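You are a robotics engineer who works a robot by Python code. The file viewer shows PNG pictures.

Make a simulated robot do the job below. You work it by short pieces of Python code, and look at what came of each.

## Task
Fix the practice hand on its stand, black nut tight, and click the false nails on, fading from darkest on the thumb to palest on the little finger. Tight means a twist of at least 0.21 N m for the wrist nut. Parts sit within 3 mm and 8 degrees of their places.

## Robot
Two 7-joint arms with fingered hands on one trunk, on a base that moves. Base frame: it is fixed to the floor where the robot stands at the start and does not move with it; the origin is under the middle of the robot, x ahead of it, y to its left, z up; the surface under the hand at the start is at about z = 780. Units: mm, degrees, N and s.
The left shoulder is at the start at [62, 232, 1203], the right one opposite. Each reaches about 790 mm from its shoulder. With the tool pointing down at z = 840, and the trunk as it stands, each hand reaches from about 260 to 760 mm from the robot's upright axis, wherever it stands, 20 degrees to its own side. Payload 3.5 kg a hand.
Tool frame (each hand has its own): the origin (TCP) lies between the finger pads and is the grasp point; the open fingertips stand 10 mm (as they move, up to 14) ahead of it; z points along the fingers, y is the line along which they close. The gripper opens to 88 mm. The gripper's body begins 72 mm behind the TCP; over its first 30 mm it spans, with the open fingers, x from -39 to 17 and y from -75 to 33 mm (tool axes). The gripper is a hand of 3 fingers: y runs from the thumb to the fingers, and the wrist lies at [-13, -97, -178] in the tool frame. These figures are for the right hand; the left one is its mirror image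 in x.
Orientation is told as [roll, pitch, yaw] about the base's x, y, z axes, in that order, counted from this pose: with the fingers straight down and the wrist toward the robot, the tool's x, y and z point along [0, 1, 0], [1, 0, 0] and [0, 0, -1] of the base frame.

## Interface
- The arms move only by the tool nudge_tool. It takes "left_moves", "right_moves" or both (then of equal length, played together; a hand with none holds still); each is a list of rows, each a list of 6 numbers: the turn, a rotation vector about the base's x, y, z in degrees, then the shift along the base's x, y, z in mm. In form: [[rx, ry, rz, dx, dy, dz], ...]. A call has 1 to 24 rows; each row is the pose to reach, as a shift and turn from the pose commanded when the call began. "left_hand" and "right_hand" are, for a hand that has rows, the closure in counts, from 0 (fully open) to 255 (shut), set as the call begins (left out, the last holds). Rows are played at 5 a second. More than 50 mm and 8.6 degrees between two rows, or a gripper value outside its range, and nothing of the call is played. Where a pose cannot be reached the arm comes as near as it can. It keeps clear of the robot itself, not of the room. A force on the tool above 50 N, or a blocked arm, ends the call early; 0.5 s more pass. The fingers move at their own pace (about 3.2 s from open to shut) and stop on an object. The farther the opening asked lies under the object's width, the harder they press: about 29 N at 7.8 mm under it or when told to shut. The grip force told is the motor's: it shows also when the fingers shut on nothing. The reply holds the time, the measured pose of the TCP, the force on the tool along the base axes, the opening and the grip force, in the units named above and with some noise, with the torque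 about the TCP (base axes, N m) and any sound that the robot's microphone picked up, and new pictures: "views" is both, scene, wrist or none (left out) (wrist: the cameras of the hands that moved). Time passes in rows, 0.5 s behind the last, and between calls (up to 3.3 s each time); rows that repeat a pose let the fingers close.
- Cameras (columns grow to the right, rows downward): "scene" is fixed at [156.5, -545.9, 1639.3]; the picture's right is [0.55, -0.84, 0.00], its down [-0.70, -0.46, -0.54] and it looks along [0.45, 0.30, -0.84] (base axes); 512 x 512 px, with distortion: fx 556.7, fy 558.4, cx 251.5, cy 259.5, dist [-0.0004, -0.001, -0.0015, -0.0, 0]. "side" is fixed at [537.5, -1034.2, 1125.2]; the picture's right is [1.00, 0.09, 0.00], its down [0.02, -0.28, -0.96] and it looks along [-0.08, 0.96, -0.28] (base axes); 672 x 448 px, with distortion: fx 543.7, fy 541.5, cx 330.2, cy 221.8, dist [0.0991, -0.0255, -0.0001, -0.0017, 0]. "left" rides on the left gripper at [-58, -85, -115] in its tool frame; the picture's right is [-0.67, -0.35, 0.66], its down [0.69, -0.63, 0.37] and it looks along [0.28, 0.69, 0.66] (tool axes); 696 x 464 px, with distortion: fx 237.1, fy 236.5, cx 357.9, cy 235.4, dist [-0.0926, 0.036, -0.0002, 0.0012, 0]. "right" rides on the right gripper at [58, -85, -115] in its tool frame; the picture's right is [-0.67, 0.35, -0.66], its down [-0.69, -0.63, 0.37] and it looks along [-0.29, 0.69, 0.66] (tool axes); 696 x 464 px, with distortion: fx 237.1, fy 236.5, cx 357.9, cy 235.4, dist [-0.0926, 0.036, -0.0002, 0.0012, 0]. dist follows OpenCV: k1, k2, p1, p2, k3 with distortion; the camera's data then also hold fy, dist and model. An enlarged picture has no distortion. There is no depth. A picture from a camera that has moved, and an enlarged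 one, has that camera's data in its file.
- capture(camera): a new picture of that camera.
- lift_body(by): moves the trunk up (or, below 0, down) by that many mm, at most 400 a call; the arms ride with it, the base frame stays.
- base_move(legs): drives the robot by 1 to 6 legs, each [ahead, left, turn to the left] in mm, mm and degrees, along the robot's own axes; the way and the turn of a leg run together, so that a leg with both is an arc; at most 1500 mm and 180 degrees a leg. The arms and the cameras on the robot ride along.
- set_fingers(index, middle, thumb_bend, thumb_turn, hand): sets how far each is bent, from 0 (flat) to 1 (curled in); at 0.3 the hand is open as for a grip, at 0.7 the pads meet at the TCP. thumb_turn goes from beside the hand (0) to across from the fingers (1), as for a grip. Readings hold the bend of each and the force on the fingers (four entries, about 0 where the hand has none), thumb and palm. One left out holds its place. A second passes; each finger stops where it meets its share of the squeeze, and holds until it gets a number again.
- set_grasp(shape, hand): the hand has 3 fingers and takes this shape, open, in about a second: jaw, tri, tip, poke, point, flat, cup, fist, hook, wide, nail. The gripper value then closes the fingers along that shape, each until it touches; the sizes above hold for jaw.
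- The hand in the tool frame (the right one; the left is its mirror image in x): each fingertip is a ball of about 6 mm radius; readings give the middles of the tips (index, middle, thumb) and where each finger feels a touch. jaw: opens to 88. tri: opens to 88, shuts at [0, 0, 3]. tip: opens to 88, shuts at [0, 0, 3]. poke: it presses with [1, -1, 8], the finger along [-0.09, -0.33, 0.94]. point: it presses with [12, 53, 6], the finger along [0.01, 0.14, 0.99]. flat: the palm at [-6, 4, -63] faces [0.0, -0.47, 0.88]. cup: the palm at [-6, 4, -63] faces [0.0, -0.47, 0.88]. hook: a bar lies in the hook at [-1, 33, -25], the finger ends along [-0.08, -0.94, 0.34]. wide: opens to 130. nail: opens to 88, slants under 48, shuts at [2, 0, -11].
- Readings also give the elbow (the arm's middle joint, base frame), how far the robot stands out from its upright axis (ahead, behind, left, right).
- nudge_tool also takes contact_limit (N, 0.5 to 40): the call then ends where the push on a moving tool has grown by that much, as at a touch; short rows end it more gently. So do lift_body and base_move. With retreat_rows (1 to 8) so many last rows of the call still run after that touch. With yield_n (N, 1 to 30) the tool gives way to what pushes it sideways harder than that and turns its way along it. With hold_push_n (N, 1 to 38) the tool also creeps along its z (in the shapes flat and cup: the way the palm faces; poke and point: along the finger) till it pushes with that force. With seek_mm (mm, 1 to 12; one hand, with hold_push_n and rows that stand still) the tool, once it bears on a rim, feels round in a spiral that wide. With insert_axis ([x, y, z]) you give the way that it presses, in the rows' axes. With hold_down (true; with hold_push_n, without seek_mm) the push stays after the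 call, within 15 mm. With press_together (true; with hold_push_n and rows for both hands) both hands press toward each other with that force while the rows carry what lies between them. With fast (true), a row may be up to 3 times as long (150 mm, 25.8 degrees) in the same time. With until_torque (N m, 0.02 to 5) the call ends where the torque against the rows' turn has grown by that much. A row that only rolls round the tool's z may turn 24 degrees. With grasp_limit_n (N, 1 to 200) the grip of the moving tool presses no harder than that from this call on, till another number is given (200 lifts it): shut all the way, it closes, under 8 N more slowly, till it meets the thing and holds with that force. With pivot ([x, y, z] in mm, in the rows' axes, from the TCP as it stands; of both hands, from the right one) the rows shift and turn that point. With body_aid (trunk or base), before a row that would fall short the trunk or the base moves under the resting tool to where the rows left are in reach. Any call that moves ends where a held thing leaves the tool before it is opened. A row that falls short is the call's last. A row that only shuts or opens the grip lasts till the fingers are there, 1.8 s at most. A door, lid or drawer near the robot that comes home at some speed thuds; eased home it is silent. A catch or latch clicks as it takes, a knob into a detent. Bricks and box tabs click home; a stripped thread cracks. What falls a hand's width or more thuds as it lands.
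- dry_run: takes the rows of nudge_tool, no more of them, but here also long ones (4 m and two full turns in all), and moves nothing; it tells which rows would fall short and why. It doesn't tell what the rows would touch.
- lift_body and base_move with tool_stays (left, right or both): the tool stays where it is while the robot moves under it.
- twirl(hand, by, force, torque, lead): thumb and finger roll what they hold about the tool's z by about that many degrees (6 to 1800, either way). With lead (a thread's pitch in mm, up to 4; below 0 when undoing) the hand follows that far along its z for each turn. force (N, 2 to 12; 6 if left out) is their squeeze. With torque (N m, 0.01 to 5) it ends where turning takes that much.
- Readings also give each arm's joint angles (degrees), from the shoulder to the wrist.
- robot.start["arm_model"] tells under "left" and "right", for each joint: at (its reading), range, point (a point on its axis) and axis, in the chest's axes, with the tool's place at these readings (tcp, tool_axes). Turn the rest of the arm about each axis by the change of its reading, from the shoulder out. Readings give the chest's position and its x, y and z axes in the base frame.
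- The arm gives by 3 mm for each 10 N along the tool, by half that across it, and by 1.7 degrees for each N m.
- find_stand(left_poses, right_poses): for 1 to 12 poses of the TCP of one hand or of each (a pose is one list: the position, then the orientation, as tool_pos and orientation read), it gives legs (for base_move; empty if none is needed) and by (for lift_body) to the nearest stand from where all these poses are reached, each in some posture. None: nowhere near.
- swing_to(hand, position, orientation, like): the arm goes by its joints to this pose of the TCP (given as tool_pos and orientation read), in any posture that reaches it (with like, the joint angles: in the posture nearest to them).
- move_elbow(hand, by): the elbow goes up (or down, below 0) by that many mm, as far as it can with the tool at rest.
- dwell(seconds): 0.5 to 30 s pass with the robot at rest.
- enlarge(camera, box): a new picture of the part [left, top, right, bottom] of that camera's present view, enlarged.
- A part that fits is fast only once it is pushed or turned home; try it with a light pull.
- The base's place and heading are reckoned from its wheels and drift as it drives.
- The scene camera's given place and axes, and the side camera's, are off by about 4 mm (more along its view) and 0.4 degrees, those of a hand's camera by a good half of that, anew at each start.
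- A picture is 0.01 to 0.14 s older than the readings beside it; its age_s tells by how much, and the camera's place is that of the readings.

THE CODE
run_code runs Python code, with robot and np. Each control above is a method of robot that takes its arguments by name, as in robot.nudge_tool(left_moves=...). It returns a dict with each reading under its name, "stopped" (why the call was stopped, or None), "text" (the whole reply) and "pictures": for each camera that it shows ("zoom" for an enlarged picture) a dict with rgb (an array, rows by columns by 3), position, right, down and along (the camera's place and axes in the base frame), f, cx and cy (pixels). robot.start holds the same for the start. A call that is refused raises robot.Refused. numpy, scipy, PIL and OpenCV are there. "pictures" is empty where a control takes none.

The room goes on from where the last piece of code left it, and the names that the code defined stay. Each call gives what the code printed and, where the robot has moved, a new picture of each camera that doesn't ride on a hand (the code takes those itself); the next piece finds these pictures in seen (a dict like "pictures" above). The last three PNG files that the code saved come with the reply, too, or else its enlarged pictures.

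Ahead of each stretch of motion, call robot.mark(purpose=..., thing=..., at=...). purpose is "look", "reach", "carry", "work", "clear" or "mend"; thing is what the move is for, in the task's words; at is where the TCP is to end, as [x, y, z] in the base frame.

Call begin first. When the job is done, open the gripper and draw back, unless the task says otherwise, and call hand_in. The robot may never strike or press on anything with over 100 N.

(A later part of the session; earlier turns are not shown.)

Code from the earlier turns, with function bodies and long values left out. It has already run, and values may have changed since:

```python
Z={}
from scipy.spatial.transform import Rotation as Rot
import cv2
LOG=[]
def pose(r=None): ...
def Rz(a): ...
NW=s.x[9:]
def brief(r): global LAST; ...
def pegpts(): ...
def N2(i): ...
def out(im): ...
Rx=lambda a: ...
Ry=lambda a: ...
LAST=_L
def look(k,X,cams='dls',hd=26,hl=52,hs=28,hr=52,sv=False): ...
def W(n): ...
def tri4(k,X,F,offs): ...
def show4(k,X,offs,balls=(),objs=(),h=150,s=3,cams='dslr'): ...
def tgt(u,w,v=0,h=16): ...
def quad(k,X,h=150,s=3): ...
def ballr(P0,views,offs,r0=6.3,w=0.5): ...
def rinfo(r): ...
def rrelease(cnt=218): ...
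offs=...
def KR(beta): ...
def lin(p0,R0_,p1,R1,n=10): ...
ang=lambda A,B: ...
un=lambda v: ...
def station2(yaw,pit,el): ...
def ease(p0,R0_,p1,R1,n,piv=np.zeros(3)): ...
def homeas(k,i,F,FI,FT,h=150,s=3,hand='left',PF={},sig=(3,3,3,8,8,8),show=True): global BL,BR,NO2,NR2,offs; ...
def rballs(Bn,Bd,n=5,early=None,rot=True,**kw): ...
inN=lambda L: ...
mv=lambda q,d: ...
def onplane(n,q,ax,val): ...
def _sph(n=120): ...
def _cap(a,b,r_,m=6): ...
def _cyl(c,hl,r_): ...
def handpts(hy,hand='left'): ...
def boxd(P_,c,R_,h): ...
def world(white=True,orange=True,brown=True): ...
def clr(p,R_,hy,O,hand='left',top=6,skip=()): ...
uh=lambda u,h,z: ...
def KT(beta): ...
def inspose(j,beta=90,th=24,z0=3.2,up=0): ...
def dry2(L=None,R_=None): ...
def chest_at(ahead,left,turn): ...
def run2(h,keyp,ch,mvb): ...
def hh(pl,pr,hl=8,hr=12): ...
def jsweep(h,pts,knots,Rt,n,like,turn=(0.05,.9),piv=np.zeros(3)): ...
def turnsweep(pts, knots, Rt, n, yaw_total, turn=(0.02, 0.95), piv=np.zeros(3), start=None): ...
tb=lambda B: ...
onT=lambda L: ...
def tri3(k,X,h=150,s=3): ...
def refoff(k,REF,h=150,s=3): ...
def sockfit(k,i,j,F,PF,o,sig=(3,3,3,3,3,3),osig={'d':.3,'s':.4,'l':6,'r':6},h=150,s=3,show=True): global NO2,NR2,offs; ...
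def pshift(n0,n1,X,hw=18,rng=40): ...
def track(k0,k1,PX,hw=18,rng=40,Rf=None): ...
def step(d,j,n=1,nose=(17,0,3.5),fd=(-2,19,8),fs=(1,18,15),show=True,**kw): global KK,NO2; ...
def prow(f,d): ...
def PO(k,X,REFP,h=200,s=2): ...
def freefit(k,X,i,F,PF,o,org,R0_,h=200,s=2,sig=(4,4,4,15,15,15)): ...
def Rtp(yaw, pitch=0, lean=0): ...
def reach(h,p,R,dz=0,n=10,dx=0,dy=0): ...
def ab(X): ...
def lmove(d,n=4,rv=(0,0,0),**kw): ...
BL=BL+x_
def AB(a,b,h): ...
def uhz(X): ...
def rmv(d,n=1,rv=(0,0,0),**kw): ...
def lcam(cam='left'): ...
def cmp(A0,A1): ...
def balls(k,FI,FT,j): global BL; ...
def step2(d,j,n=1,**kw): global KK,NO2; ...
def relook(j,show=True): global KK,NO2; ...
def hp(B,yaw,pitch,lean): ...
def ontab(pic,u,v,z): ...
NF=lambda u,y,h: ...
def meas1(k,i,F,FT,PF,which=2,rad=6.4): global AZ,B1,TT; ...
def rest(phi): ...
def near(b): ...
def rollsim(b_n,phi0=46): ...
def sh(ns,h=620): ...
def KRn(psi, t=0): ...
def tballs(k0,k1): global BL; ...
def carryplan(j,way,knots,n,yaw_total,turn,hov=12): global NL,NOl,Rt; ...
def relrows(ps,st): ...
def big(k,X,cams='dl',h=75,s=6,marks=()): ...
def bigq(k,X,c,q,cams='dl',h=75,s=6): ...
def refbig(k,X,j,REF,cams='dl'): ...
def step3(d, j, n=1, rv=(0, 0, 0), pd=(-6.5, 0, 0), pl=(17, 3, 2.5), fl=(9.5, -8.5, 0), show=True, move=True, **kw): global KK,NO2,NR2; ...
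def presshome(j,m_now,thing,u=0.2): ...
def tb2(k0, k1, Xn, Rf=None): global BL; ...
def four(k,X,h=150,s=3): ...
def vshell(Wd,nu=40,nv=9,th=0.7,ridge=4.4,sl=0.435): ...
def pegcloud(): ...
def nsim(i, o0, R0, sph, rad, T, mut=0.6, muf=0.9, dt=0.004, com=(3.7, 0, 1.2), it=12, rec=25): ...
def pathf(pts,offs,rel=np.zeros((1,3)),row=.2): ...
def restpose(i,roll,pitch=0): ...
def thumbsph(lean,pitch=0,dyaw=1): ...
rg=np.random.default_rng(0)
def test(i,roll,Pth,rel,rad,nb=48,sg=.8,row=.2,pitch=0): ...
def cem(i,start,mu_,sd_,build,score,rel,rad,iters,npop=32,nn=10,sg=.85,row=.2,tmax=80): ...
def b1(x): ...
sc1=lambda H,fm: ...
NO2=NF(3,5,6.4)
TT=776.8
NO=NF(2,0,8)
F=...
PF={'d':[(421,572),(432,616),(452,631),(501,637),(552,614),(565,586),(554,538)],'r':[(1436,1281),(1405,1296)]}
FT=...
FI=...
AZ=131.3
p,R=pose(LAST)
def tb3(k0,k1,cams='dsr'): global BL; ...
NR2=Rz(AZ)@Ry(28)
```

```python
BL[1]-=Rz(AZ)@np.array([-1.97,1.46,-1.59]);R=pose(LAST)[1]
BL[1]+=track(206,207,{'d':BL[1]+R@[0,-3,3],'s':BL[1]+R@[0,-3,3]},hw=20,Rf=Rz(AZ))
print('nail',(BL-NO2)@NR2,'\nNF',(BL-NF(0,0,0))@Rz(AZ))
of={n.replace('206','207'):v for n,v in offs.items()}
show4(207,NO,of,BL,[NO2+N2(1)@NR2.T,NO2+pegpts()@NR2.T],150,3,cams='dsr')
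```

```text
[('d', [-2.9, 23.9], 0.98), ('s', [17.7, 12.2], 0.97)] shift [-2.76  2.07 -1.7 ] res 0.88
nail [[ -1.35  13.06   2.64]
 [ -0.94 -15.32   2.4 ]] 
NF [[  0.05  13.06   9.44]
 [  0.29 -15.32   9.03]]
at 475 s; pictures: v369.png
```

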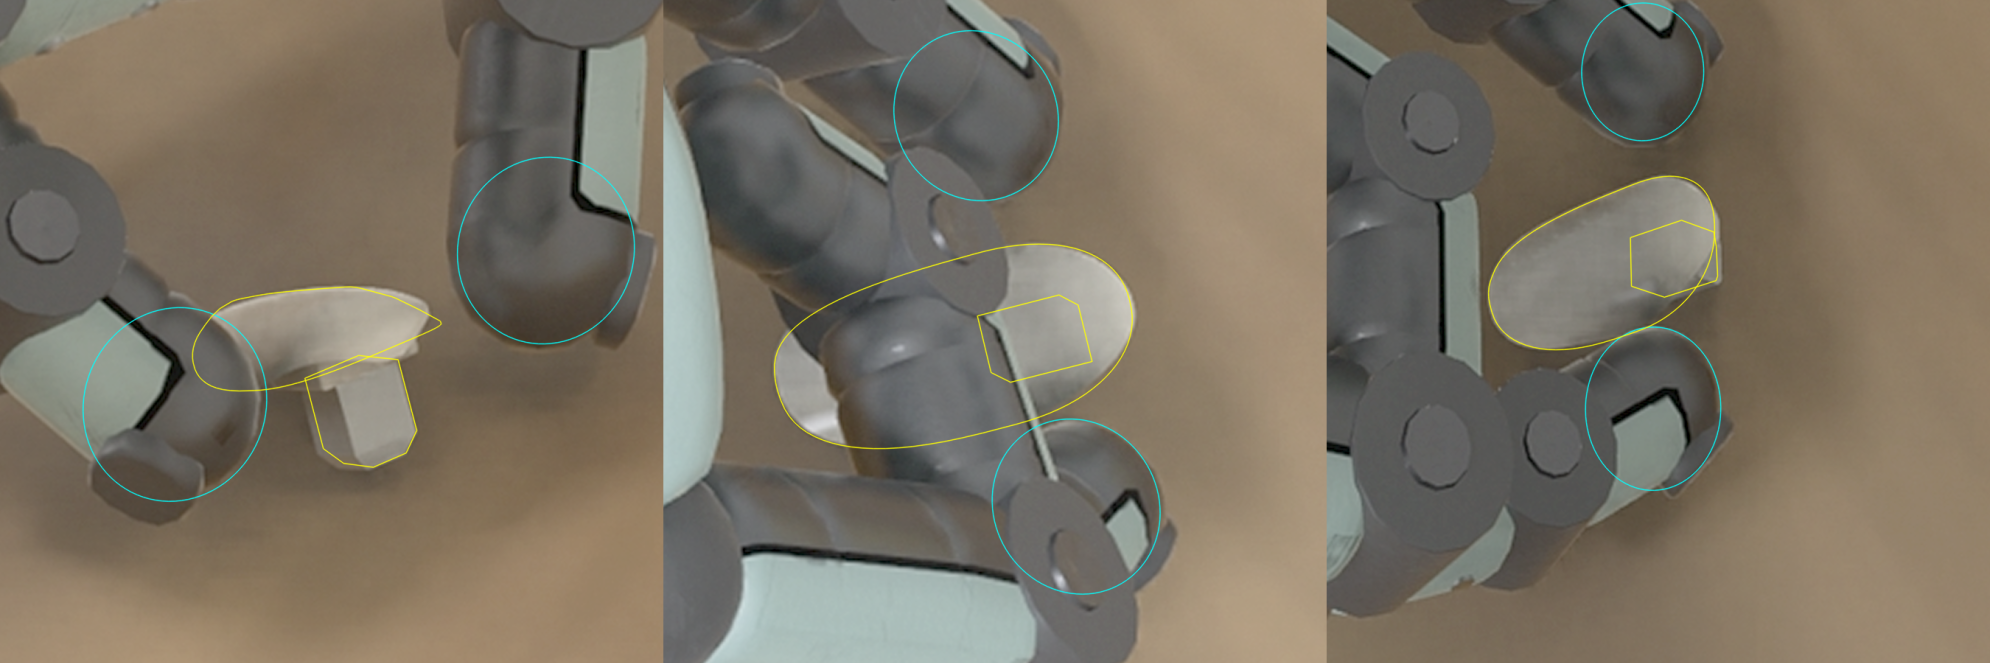

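```python
r=robot.nudge_tool(left_moves=[[0]*6],left_hand=228,grasp_limit_n=1.6);brief(r)
look(208,NO,'dlsr',hd=34,hs=28,hl=70,hr=50);four(208,NO);tb3(207,208,'ds')
```

```text
t: 476.6 | tool_pos: [424.9, -573.5, 791.2] | orientation: [45.9, -2.5, -139.1] | wrist_force: [-0.2, 0.5, 1.0] | mean force: [-0.18, 0.21, 0.05] | ft_torque: [-0.01, 0.03, 0.02] | finger_gap: 7.0 | gripper_force: 1.0 | finger forces: [0.6, 0.0, 0.0, 0.0, 0.8, 0.0] | fingertips: [[-0.6, 9.4, 2.9], [6.7, -3.5, -41.7], [-0.8, -11.4, 3.1]] | touch: [[-1.0, 3.7, 2.4], -, [-1.1, -6.8, 4.6]] | joint angles: [68.9, 13.0, -103.3, 66.8, 26.2, 6.8, -15.3]
[('d', [27.0, -11.0], 0.99), ('s', [-14.3, -24.3], 0.72)] shift [ 0.98 -4.51 -0.86] res 2.41
[('d', [-17.3, 8.7], 0.98), ('s', [7.3, 21.6], 0.96)] shift [-0.38  3.43  0.1 ] res 1.18
nail [[ -0.08   8.55   2.34]
 [ -1.33 -11.89   2.31]] 
NF [[  1.03   8.55   8.57]
 [ -0.09 -11.89   9.13]]
at 477 s; pictures: scene, side, v370.png
```

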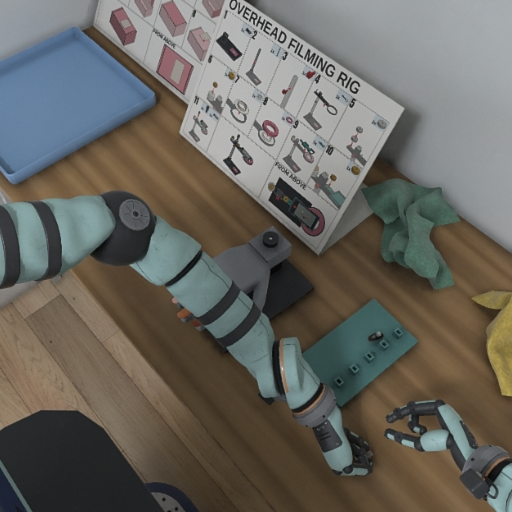

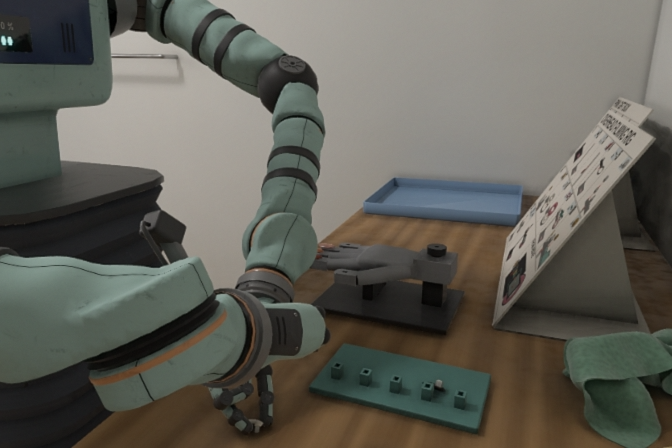

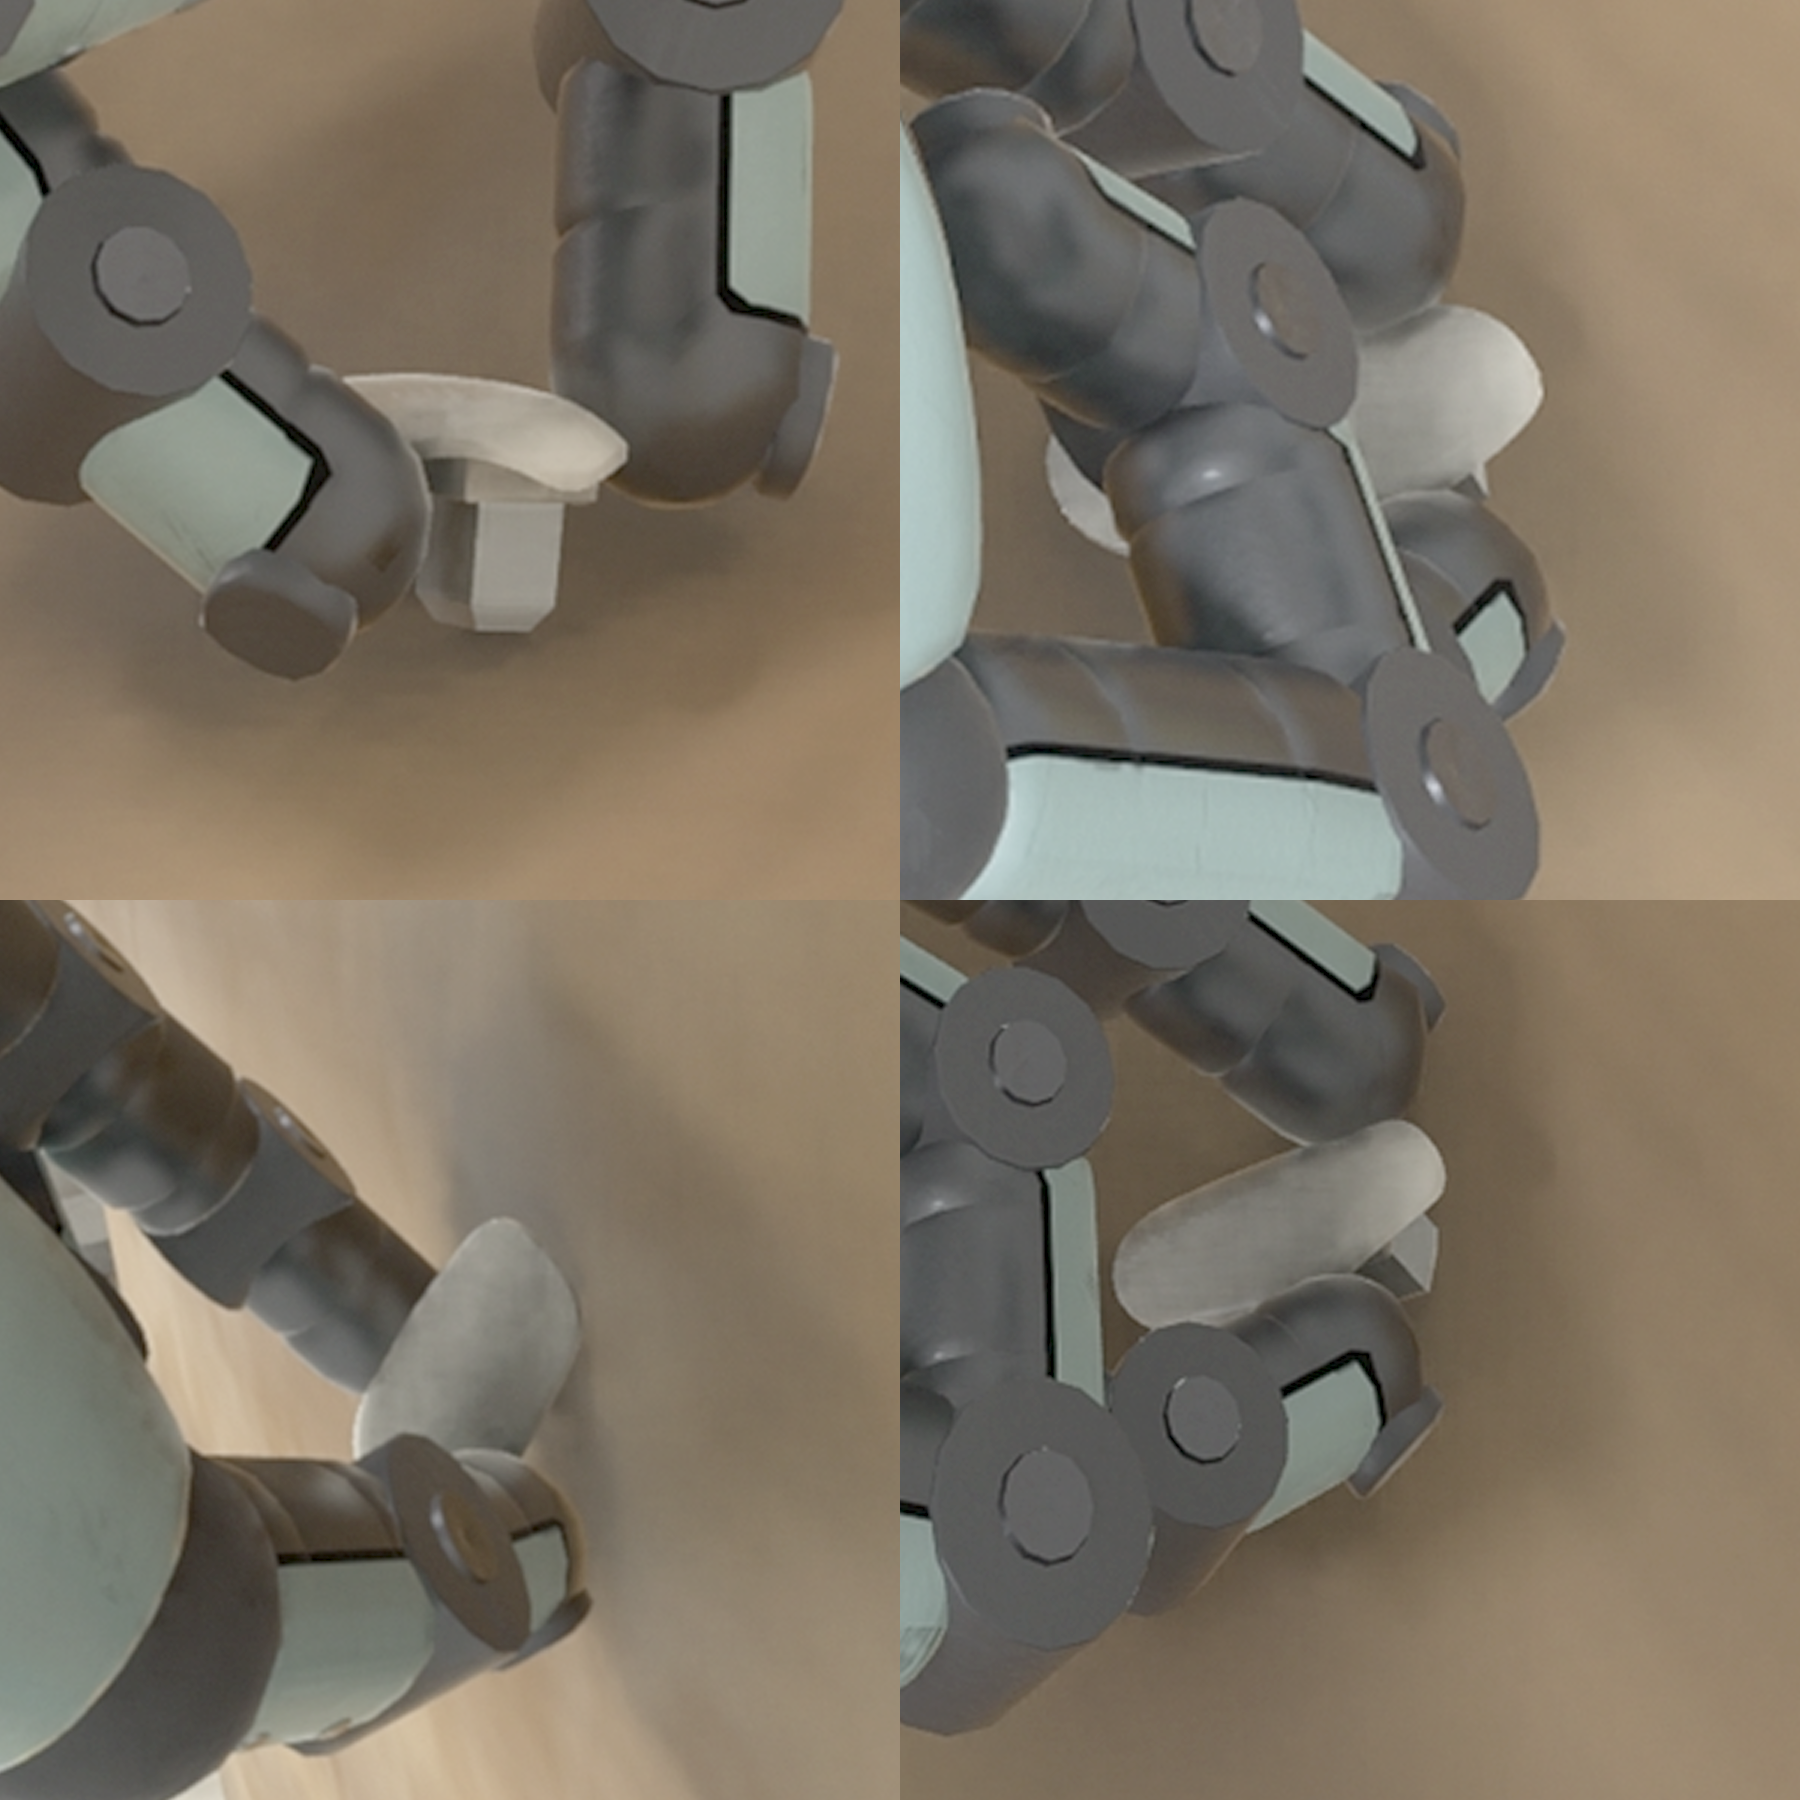

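```python
UO,UR=NO2.copy(),NR2.copy();NF0=NF(0,0,0).copy()
NO2=UO+UR@[0,-1.2,0];NR2=UR@Rx(18)
F={'d':[(345,378),(400,373),(470,377),(540,389),(590,412),(620,438),(629,453),(620,470),(590,487)],
   's':[(1360,345),(1410,316),(1455,305),(1495,318),(1528,355),(1543,392),(1530,425),(1490,460),(1440,487),(1047,462),(1055,505),(1090,540),(1125,553)],
   'l':[(500,1217),(470,1235),(440,1275),(400,1340),(365,1400),(354,1435),(530,1232),(560,1272),(580,1320),(575,1360),(550,1405),(525,1450)],
   'r':[(1113,1275),(1125,1243),(1165,1212),(1240,1176),(1320,1145),(1390,1120),(1420,1128),(1443,1160),(1443,1190),(1420,1218),(1365,1260),(1122,1308),(1150,1328)]}
PF={'d':[(562,520),(556,608),(532,631),(478,631),(436,622),(418,594)],'r':[(1439,1245),(1431,1293),(1408,1297),(1435,1225)]}
BLt=BL.copy()
homeas(208,1,F,None,None,PF=PF,sig=(2,2,2,10,6,6));print(Rot.from_matrix(Rz(-AZ)@NR2).as_euler('xyz',degrees=True),(NO2-NF0)@Rz(AZ),'\nballs',(BL-NO2)@NR2,'peg low',(NO2+pegpts()@NR2.T)[:,2].min()-TT,'nose',(NO2+N2(1)@NR2.T)[:,2].min()-TT)
```

```text
nail [-0.35 -0.13 -0.23  7.01 -4.14  3.  ] peg tip [ 0.05  0.62 -6.17] cost 45.7 {'d208_n': [1.0, 1.4], 's208_n': [2.2, -0.6], 'l208_n': [-9.9, 14.4], 'r208_n': [-12.1, -36.8]}
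nail in left tool [-4.26 -1.62  5.79] [ 22.23 -22.27   5.55]
nail in right tool [-77.22 -11.57  70.95] [ -39.78 -107.36  138.45]
[25.85 23.12  1.7 ] [-0.43 -1.26  6.4 ] 
balls [[ 0.75  9.95 -1.84]
 [-1.05 -8.47  6.9 ]] peg low -0.004927001859641678 nose -0.32313254353550747
at 477 s; pictures: v371.png
```

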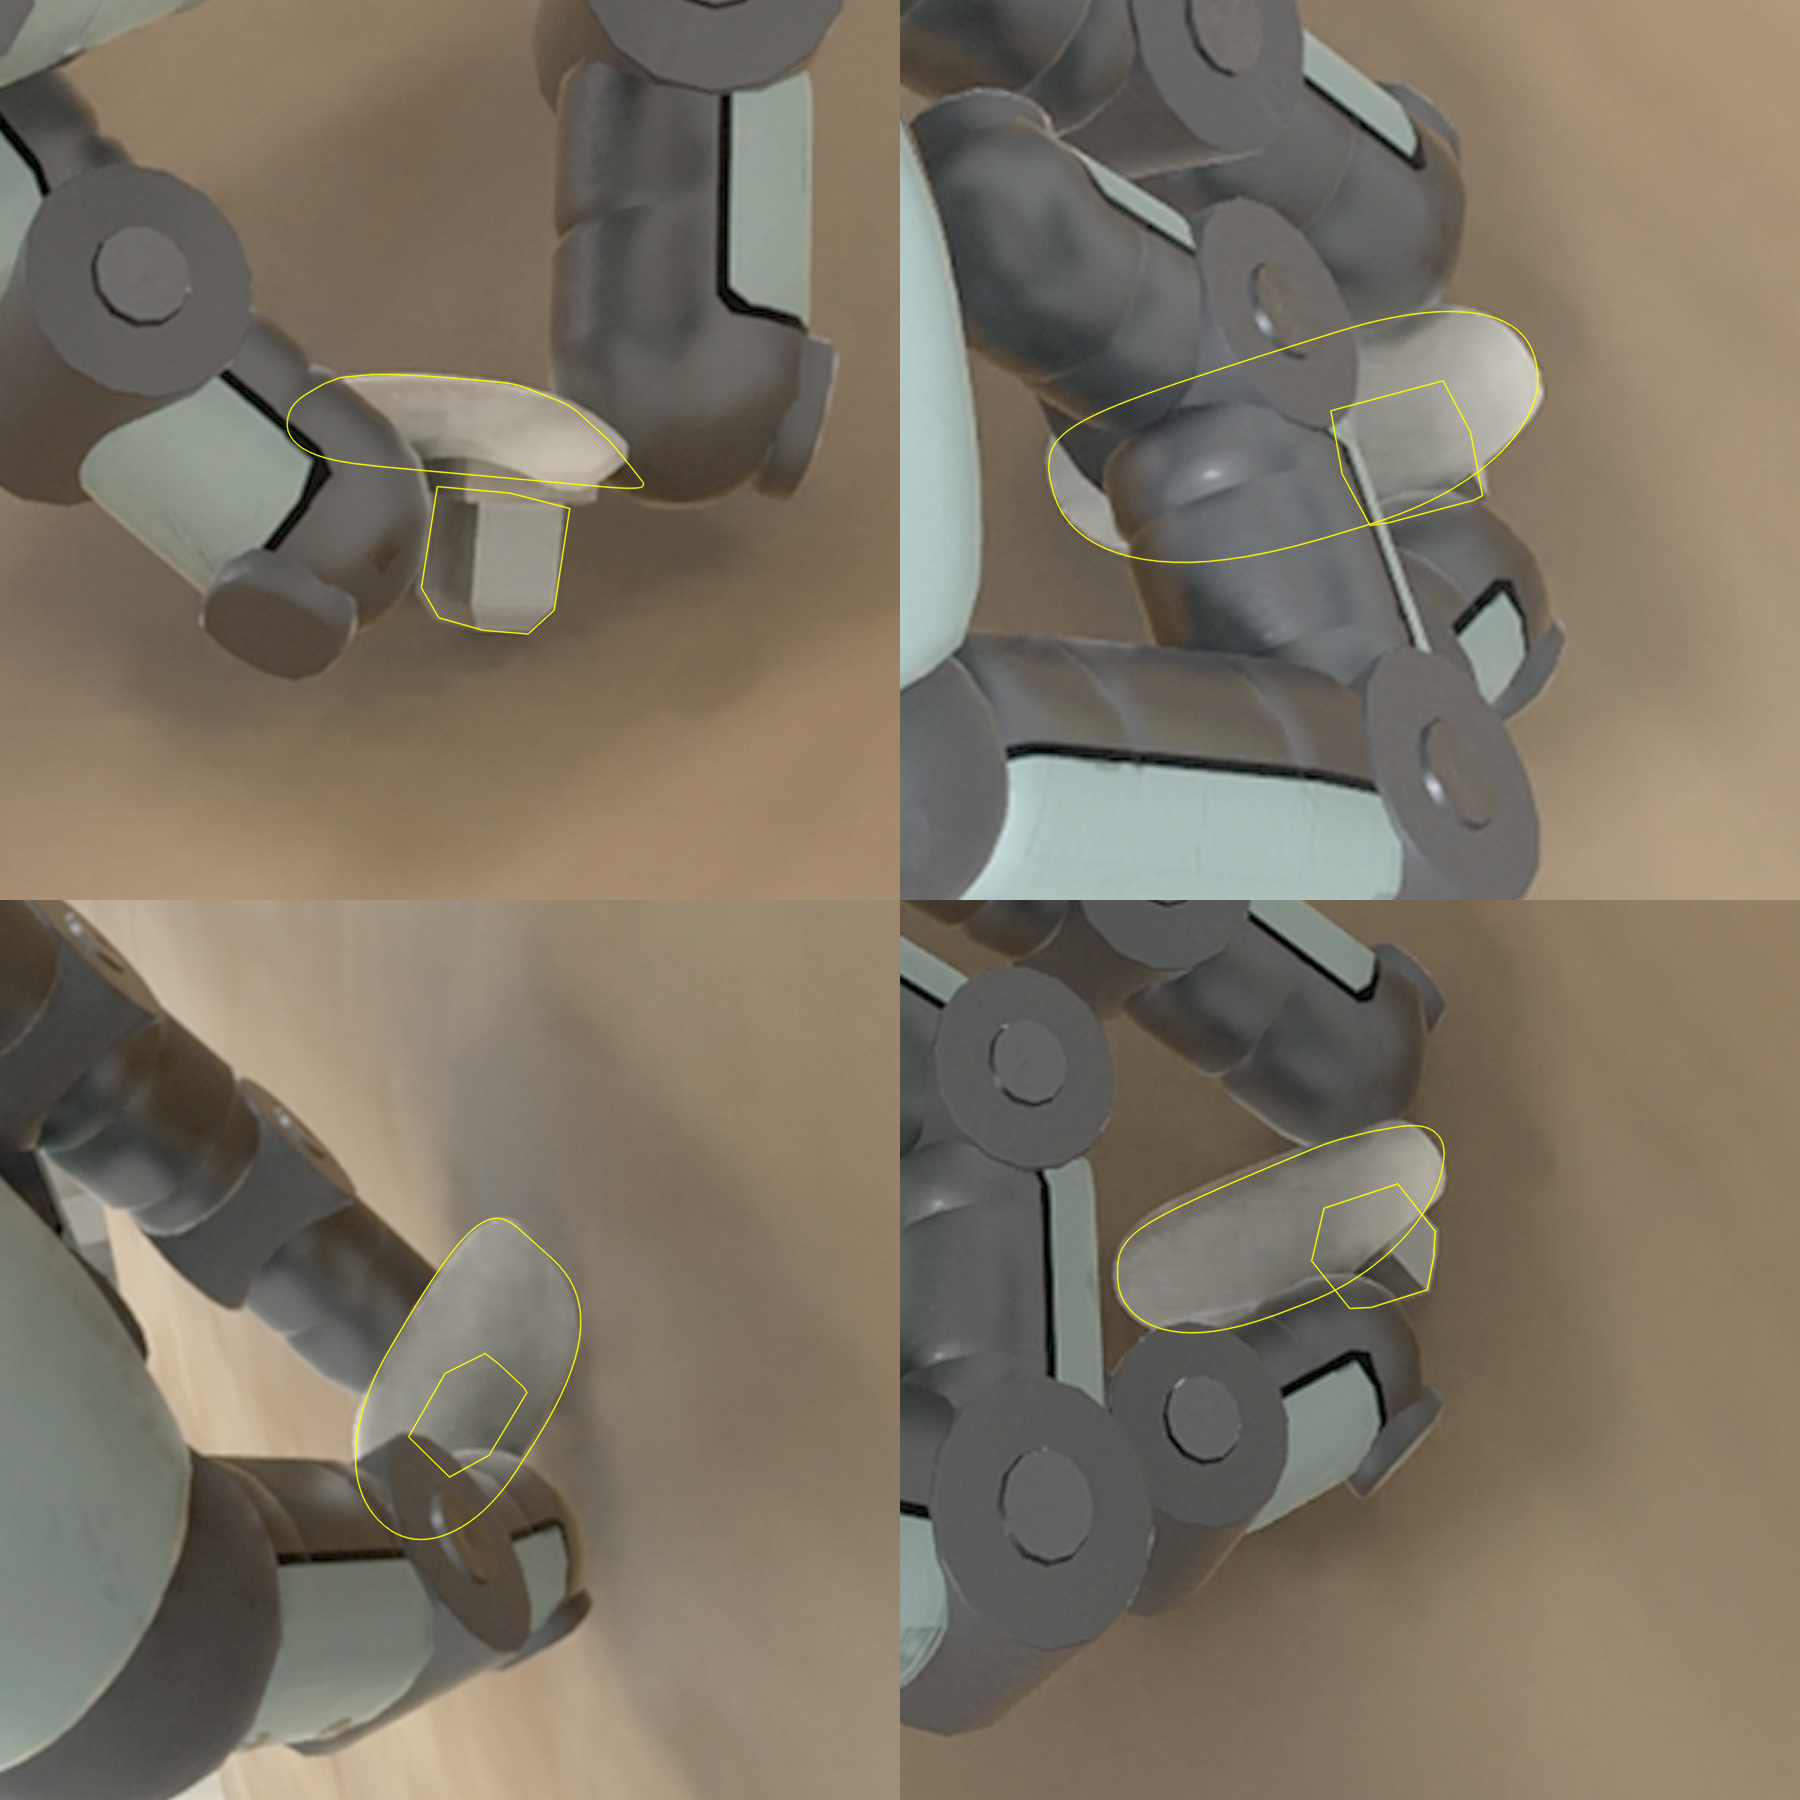

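```python
R0n=Rz(-AZ)@NR2;o0n=(NO2-NF0)@Rz(AZ);o0n[2]=-(np.r_[vshell(NW[1],16,3),pegpts()]@R0n.T)[:,2].min()
def trial(op,mv,nb=40):
    e=rg.normal(0,.3,(nb,3));e2=rg.normal(0,.5,(nb,3));mv=np.array([[0,0,0]]+mv,float)
    def f(t):
        a=min(t/.25,1);k=np.clip((t-.3)/.2,0,len(mv)-1.0001);m=mv[int(k)]+(mv[int(k)+1]-mv[int(k)])*(k-int(k));m=m+e+e2*min(k,1)
        return np.stack([np.array([-.1,-12.7-(op-.8)*a,9.1])+m,np.array([1-.6*a,9.6+(op-1)*a,8.6+.6*a])+m],1)
    H,fm=nsim(1,np.tile(o0n,(nb,1)),np.tile(R0n,(nb,1,1)),f,[6.3,5.8],.6+.2*len(mv),mut=rg.uniform(.35,1,nb),muf=rg.uniform(.5,1.1,nb));return H
for op in (2.0,2.8):
  for mv in ([[0,1.5,1],[0,3,2],[0,4.5,2.5]],[[0,2,1],[0,4,2],[0,6,2]],[[0,2,0],[0,4,0],[0,5,0]],[[0,2,.5],[0,4,1],[0,5,1]],[[-1,2,1],[-2,4,1.5],[-2,5.5,1.5]],[[1,2,1],[2,4,1.5],[2,5.5,1.5]]):
    H=trial(op,mv);print(op,mv,(np.abs(H[-1,:,3])<8).mean(),np.median(H[:,:,3],1).round(0),np.median(H[-1],0).round(1))
```

```text
2.0 [[0, 1.5, 1], [0, 3, 2], [0, 4.5, 2.5]] 0.025 [50. 55. 55. 54. 51. 47. 42. 38. 33. 34. 34. 34. 34.] [ -1.6  -0.5   6.1  33.7  19.1 -14.7]
2.0 [[0, 2, 1], [0, 4, 2], [0, 6, 2]] 0.0 [50. 55. 55. 54. 50. 46. 41. 39. 36. 37. 37. 37. 37.] [ -1.7   1.1   5.9  37.3  17.1 -14.7]
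2.0 [[0, 2, 0], [0, 4, 0], [0, 5, 0]] 0.0 [50. 55. 55. 55. 54. 54. 54. 54. 54. 54. 54. 54. 54.] [-1.7  0.6  4.7 53.8  3.3 -3.1]
2.0 [[0, 2, 0.5], [0, 4, 1], [0, 5, 1]] 0.0 [49. 55. 55. 54. 52. 50. 48. 48. 48. 48. 48. 48. 48.] [-1.9  0.5  5.3 47.9  9.9 -7.6]
2.0 [[-1, 2, 1], [-2, 4, 1.5], [-2, 5.5, 1.5]] 0.0 [50. 55. 55. 54. 53. 51. 48. 47. 47. 47. 47. 47. 47.] [ -2.5   0.9   5.3  47.5  10.1 -18.1]
2.0 [[1, 2, 1], [2, 4, 1.5], [2, 5.5, 1.5]] 0.0 [49. 55. 55. 54. 50. 46. 42. 41. 40. 41. 41. 41. 41.] [-0.8  0.3  5.7 41.2 14.8 -1. ]
2.8 [[0, 1.5, 1], [0, 3, 2], [0, 4.5, 2.5]] 0.0 [50. 55. 55. 55. 55. 55. 53. 51. 49. 49. 49. 49. 49.] [-2.1 -2.2  5.1 49.5  8.3 -0.7]
2.8 [[0, 2, 1], [0, 4, 2], [0, 6, 2]] 0.0 [55. 55. 55. 55. 54. 51. 46. 46. 45. 45. 45. 45. 46.] [-2.  -0.   5.5 45.5 11.8 -8.2]
2.8 [[0, 2, 0], [0, 4, 0], [0, 5, 0]] 0.0 [50. 55. 55. 55. 54. 54. 54. 54. 54. 54. 54. 54. 54.] [-1.8 -0.2  4.6 54.1  2.9 -1.4]
2.8 [[0, 2, 0.5], [0, 4, 1], [0, 5, 1]] 0.0 [50. 55. 55. 55. 54. 52. 50. 49. 49. 49. 49. 49. 49.] [-2.  -0.5  5.2 49.1  8.7 -3.3]
2.8 [[-1, 2, 1], [-2, 4, 1.5], [-2, 5.5, 1.5]] 0.0 [54. 55. 55. 55. 54. 53. 52. 52. 51. 51. 51. 51. 51.] [ -2.4  -0.1   4.9  51.5   6.4 -11.9]
2.8 [[1, 2, 1], [2, 4, 1.5], [2, 5.5, 1.5]] 0.0 [56. 55. 55. 55. 54. 52. 49. 49. 48. 49. 49. 49. 49.] [-1.5 -0.9  5.1 49.3  8.5  3.9]
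at 477 s; pictures: none, as the robot has not moved
```

```python
for r in LOG:
    if r.get('left_shape')=='nail':
        ft=np.array(r['left_fingertips']);print(r['t'],np.round(r['left_tool_pos']),r['left_orientation'],r['left_finger_gap'],r['left_bend'][:3],r['left_finger forces'],ft[0],ft[2],r.get('stopped'))
ims=[]
for k in range(60,132,2):
    try: im=W(f'd{k}_n')['rgb'][64:384,176:496]
    except Exception as e: im=np.zeros((320,320,3),np.uint8)
    im=cv2.resize(np.clip(im*1.5,0,255).astype(np.uint8),(300,300));cv2.putText(im,str(k),(5,25),0,.8,(255,255,0),2);ims.append(im)
out(np.vstack([np.hstack(ims[i:i+6]) for i in range(0,36,6)]))
```

```text
259.9 [ 538. -452.  819.] [-0.1, -0.8, -26.2] 76.8 [0.32, 0.93, 0.33] [0.1, 0.0, 0.1, 0.1, 0.1, 0.0] [ 0.  49.2  2. ] [  0.4 -48.6   1.8] None
264.5 [ 538. -452.  819.] [-0.1, -0.8, -26.2] 24.3 [0.7, 0.93, 0.5] [0.0, 0.1, 0.1, 0.0, 0.0, 0.0] [ -1.6  18.3 -10.7] [ -1.5 -19.4 -10.4] None
268.5 [ 517. -436.  786.] [0.2, -0.9, -48.1] 24.1 [0.7, 0.93, 0.5] [0.1, 0.0, 0.0, 0.0, 0.0, 0.0] [ -1.9  18.4 -10.9] [ -2.3 -18.7 -11.1] None
271.3 [ 534. -444.  799.] [52.6, 2.0, -46.2] 30.6 [0.66, 0.93, 0.47] [0.0, 0.0, 0.1, 0.1, 0.1, 0.0] [-1.4 20.4 -9.7] [ -1.1 -21.5 -11. ] None
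272.6 [ 537. -443.  793.] [47.4, -3.8, -46.7] 30.6 [0.66, 0.93, 0.47] [0.0, 0.0, 0.1, 0.0, 0.0, 0.1] [-1.4 20.4 -9.7] [ -1.1 -21.5 -11. ] None
273.5 [ 537. -441.  791.] [47.4, -3.8, -46.7] 30.6 [0.66, 0.93, 0.47] [0.0, 0.1, 0.0, 0.0, 0.0, 0.0] [-1.4 20.4 -9.7] [ -1.1 -21.5 -11. ] None
274.2 [ 536. -443.  793.] [47.4, -3.8, -46.7] 30.6 [0.66, 0.93, 0.47] [0.0, 0.0, 0.1, 0.0, 0.0, 0.0] [-1.4 20.4 -9.7] [ -1.1 -21.5 -11. ] None
275.3 [ 536. -442.  793.] [47.4, -3.8, -46.7] 20.8 [0.71, 0.95, 0.5] [1.9, 0.0, 0.0, 0.0, 2.0, 0.0] [-2.1 16.  -9.4] [ -1.2 -19.5 -11.4] None
276.0 [ 537. -442.  796.] [47.4, -3.8, -46.7] 20.8 [0.71, 0.95, 0.5] [2.4, 0.0, 0.1, 0.1, 2.4, 0.0] [-2.1 16.  -9.4] [ -0.9 -17.5 -11.4] None
278.6 [ 535. -443.  930.] [47.3, -3.5, -46.9] 12.0 [0.74, 0.93, 0.5] [0.0, 0.0, 0.1, 0.1, 0.0, 0.0] [-2.7  8.5 -9.6] [ -1.9 -13.7 -11.7] the held thing left the tool; the commanded pose is now the measured one
281.3 [ 536. -442.  930.] [47.4, -3.5, -46.9] 0.1 [0.76, 0.95, 0.53] [0.1, 0.1, 0.0, 0.0, 0.0, 0.0] [-3.2  3.2 -9.7] [ -1.5  -6.4 -11.6] None
282.2 [ 535. -444.  930.] [47.3, -3.5, -46.9] 0.1 [0.76, 0.95, 0.53] [0.1, 0.0, 0.0, 0.0, 0.1, 0.0] [-3.2  3.2 -9.7] [ -1.5  -6.4 -11.6] None
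288.1 [ 535. -444.  930.] [47.3, -3.5, -46.9] 0.1 [0.76, 0.95, 0.53] [0.1, 0.0, 0.0, 0.0, 0.0, 0.0] [-3.2  3.2 -9.7] [ -1.5  -6.4 -11.6] None
291.3 [ 535. -444.  930.] [47.3, -3.5, -46.9] 0.1 [0.76, 0.95, 0.53] [0.0, 0.0, 0.0, 0.0, 0.1, 0.1] [ -2.5   2.9 -11. ] [ -1.5  -6.4 -11.6] None
295.0 [ 535. -444.  929.] [47.3, -3.5, -46.9] 0.1 [0.76, 0.95, 0.53] [0.0, 0.0, 0.0, 0.1, 0.0, 0.1] [ -2.5   2.9 -11. ] [ -1.5  -6.4 -11.6] None
296.5 [ 535. -444.  930.] [47.3, -3.5, -46.9] 0.1 [0.76, 0.95, 0.53] [0.0, 0.0, 0.1, 0.0, 0.1, 0.0] [ -2.5   2.9 -11. ] [ -1.5  -6.4 -11.6] None
297.1 [ 535. -444.  930.] [47.3, -3.5, -46.9] 0.1 [0.76, 0.95, 0.53] [0.0, 0.0, 0.0, 0.0, 0.1, 0.0] [ -2.5   2.9 -11. ] [ -1.5  -6.4 -11.6] None
298.2 [ 535. -444.  930.] [47.3, -3.5, -46.9] 0.1 [0.76, 0.95, 0.53] [0.0, 0.0, 0.0, 0.0, 0.0, 0.0] [ -2.5   2.9 -11. ] [ -1.5  -6.4 -11.6] None
299.3 [ 535. -444.  930.] [47.3, -3.5, -46.9] 0.1 [0.76, 0.95, 0.53] [0.0, 0.0, 0.1, 0.1, 0.0, 0.0] [ -2.5   2.9 -11. ] [ -1.5  -6.4 -11.6] None
300.0 [ 535. -444.  930.] [47.3, -3.5, -46.9] 0.1 [0.76, 0.95, 0.53] [0.0, 0.1, 0.0, 0.1, 0.0, 0.0] [ -2.5   2.9 -11. ] [ -1.5  -6.4 -11.6] None
at 477 s; pictures: v372.png
```

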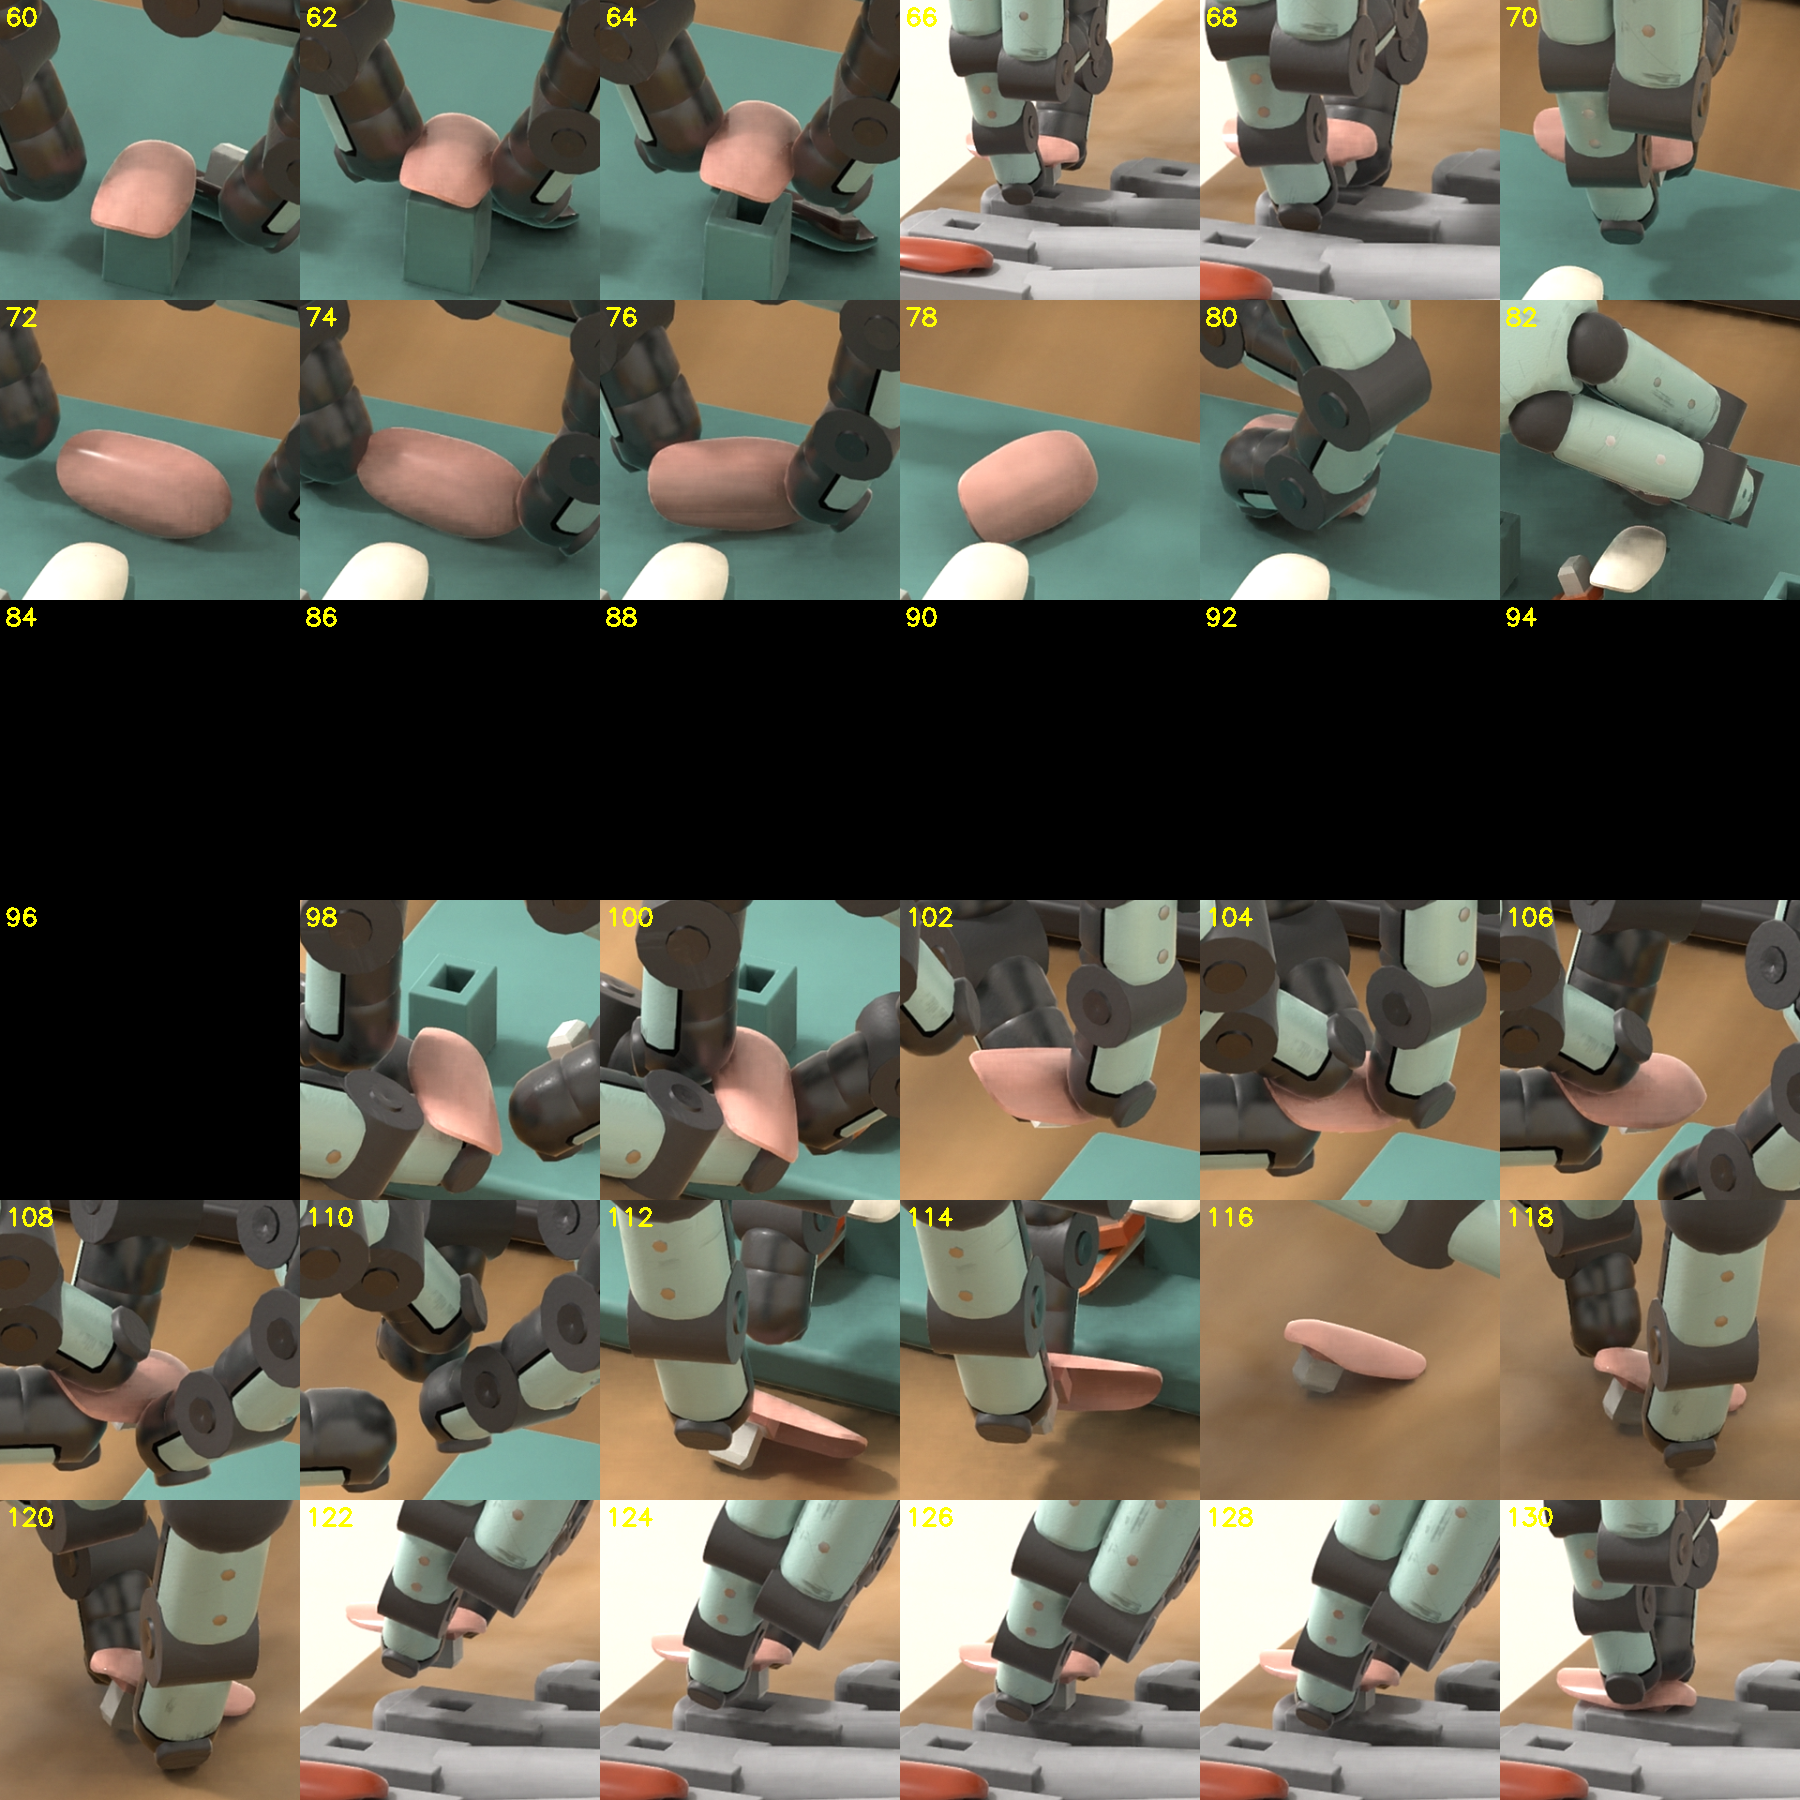

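```python
ks=sorted({int(''.join(ch for ch in n if ch.isdigit())) for n in Z if any(ch.isdigit() for ch in n)});print([n for n in Z if n[1:3] in('77','78','79','80','81','82','83','84','85','86','87','88','89')])
ims=[]
for n in ['d79_n','l79_n','s79_n','d81_n','l81_n','s81_n','d80_n','l80_n','l78_n']:
    try: im=W(n)['rgb'];h,w=im.shape[:2];im=im[h//2-200:h//2+200,w//2-200:w//2+200]
    except Exception as e: im=np.zeros((320,320,3),np.uint8)
    im=cv2.resize(np.clip(im*1.6,0,255).astype(np.uint8),(600,600));cv2.putText(im,n,(5,25),0,.8,(255,255,0),2);ims.append(im)
out(np.vstack([np.hstack(ims[i:i+3]) for i in range(0,9,3)]))
```

```text
['d77_n', 'l77_n', 's77_n', 'd78_n', 'l78_n', 's78_n', 'd79_n', 'l79_n', 's79_n', 'd80_n', 'l80_n', 's80_n', 'd81_n', 'l81_n', 's81_n', 'd82_n', 'l82_n', 's82_n', 'd83_n', 'l83_n', 's83_n', 'l84_n', 's84_n', 'l85_n', 's85_n', 'l86_n', 's86_n', 's88_w', 's88_n', 'r88_n', 'r88_w', 'r89_n', 's89_n', 'l89_n']
at 477 s; pictures: v373.png
```

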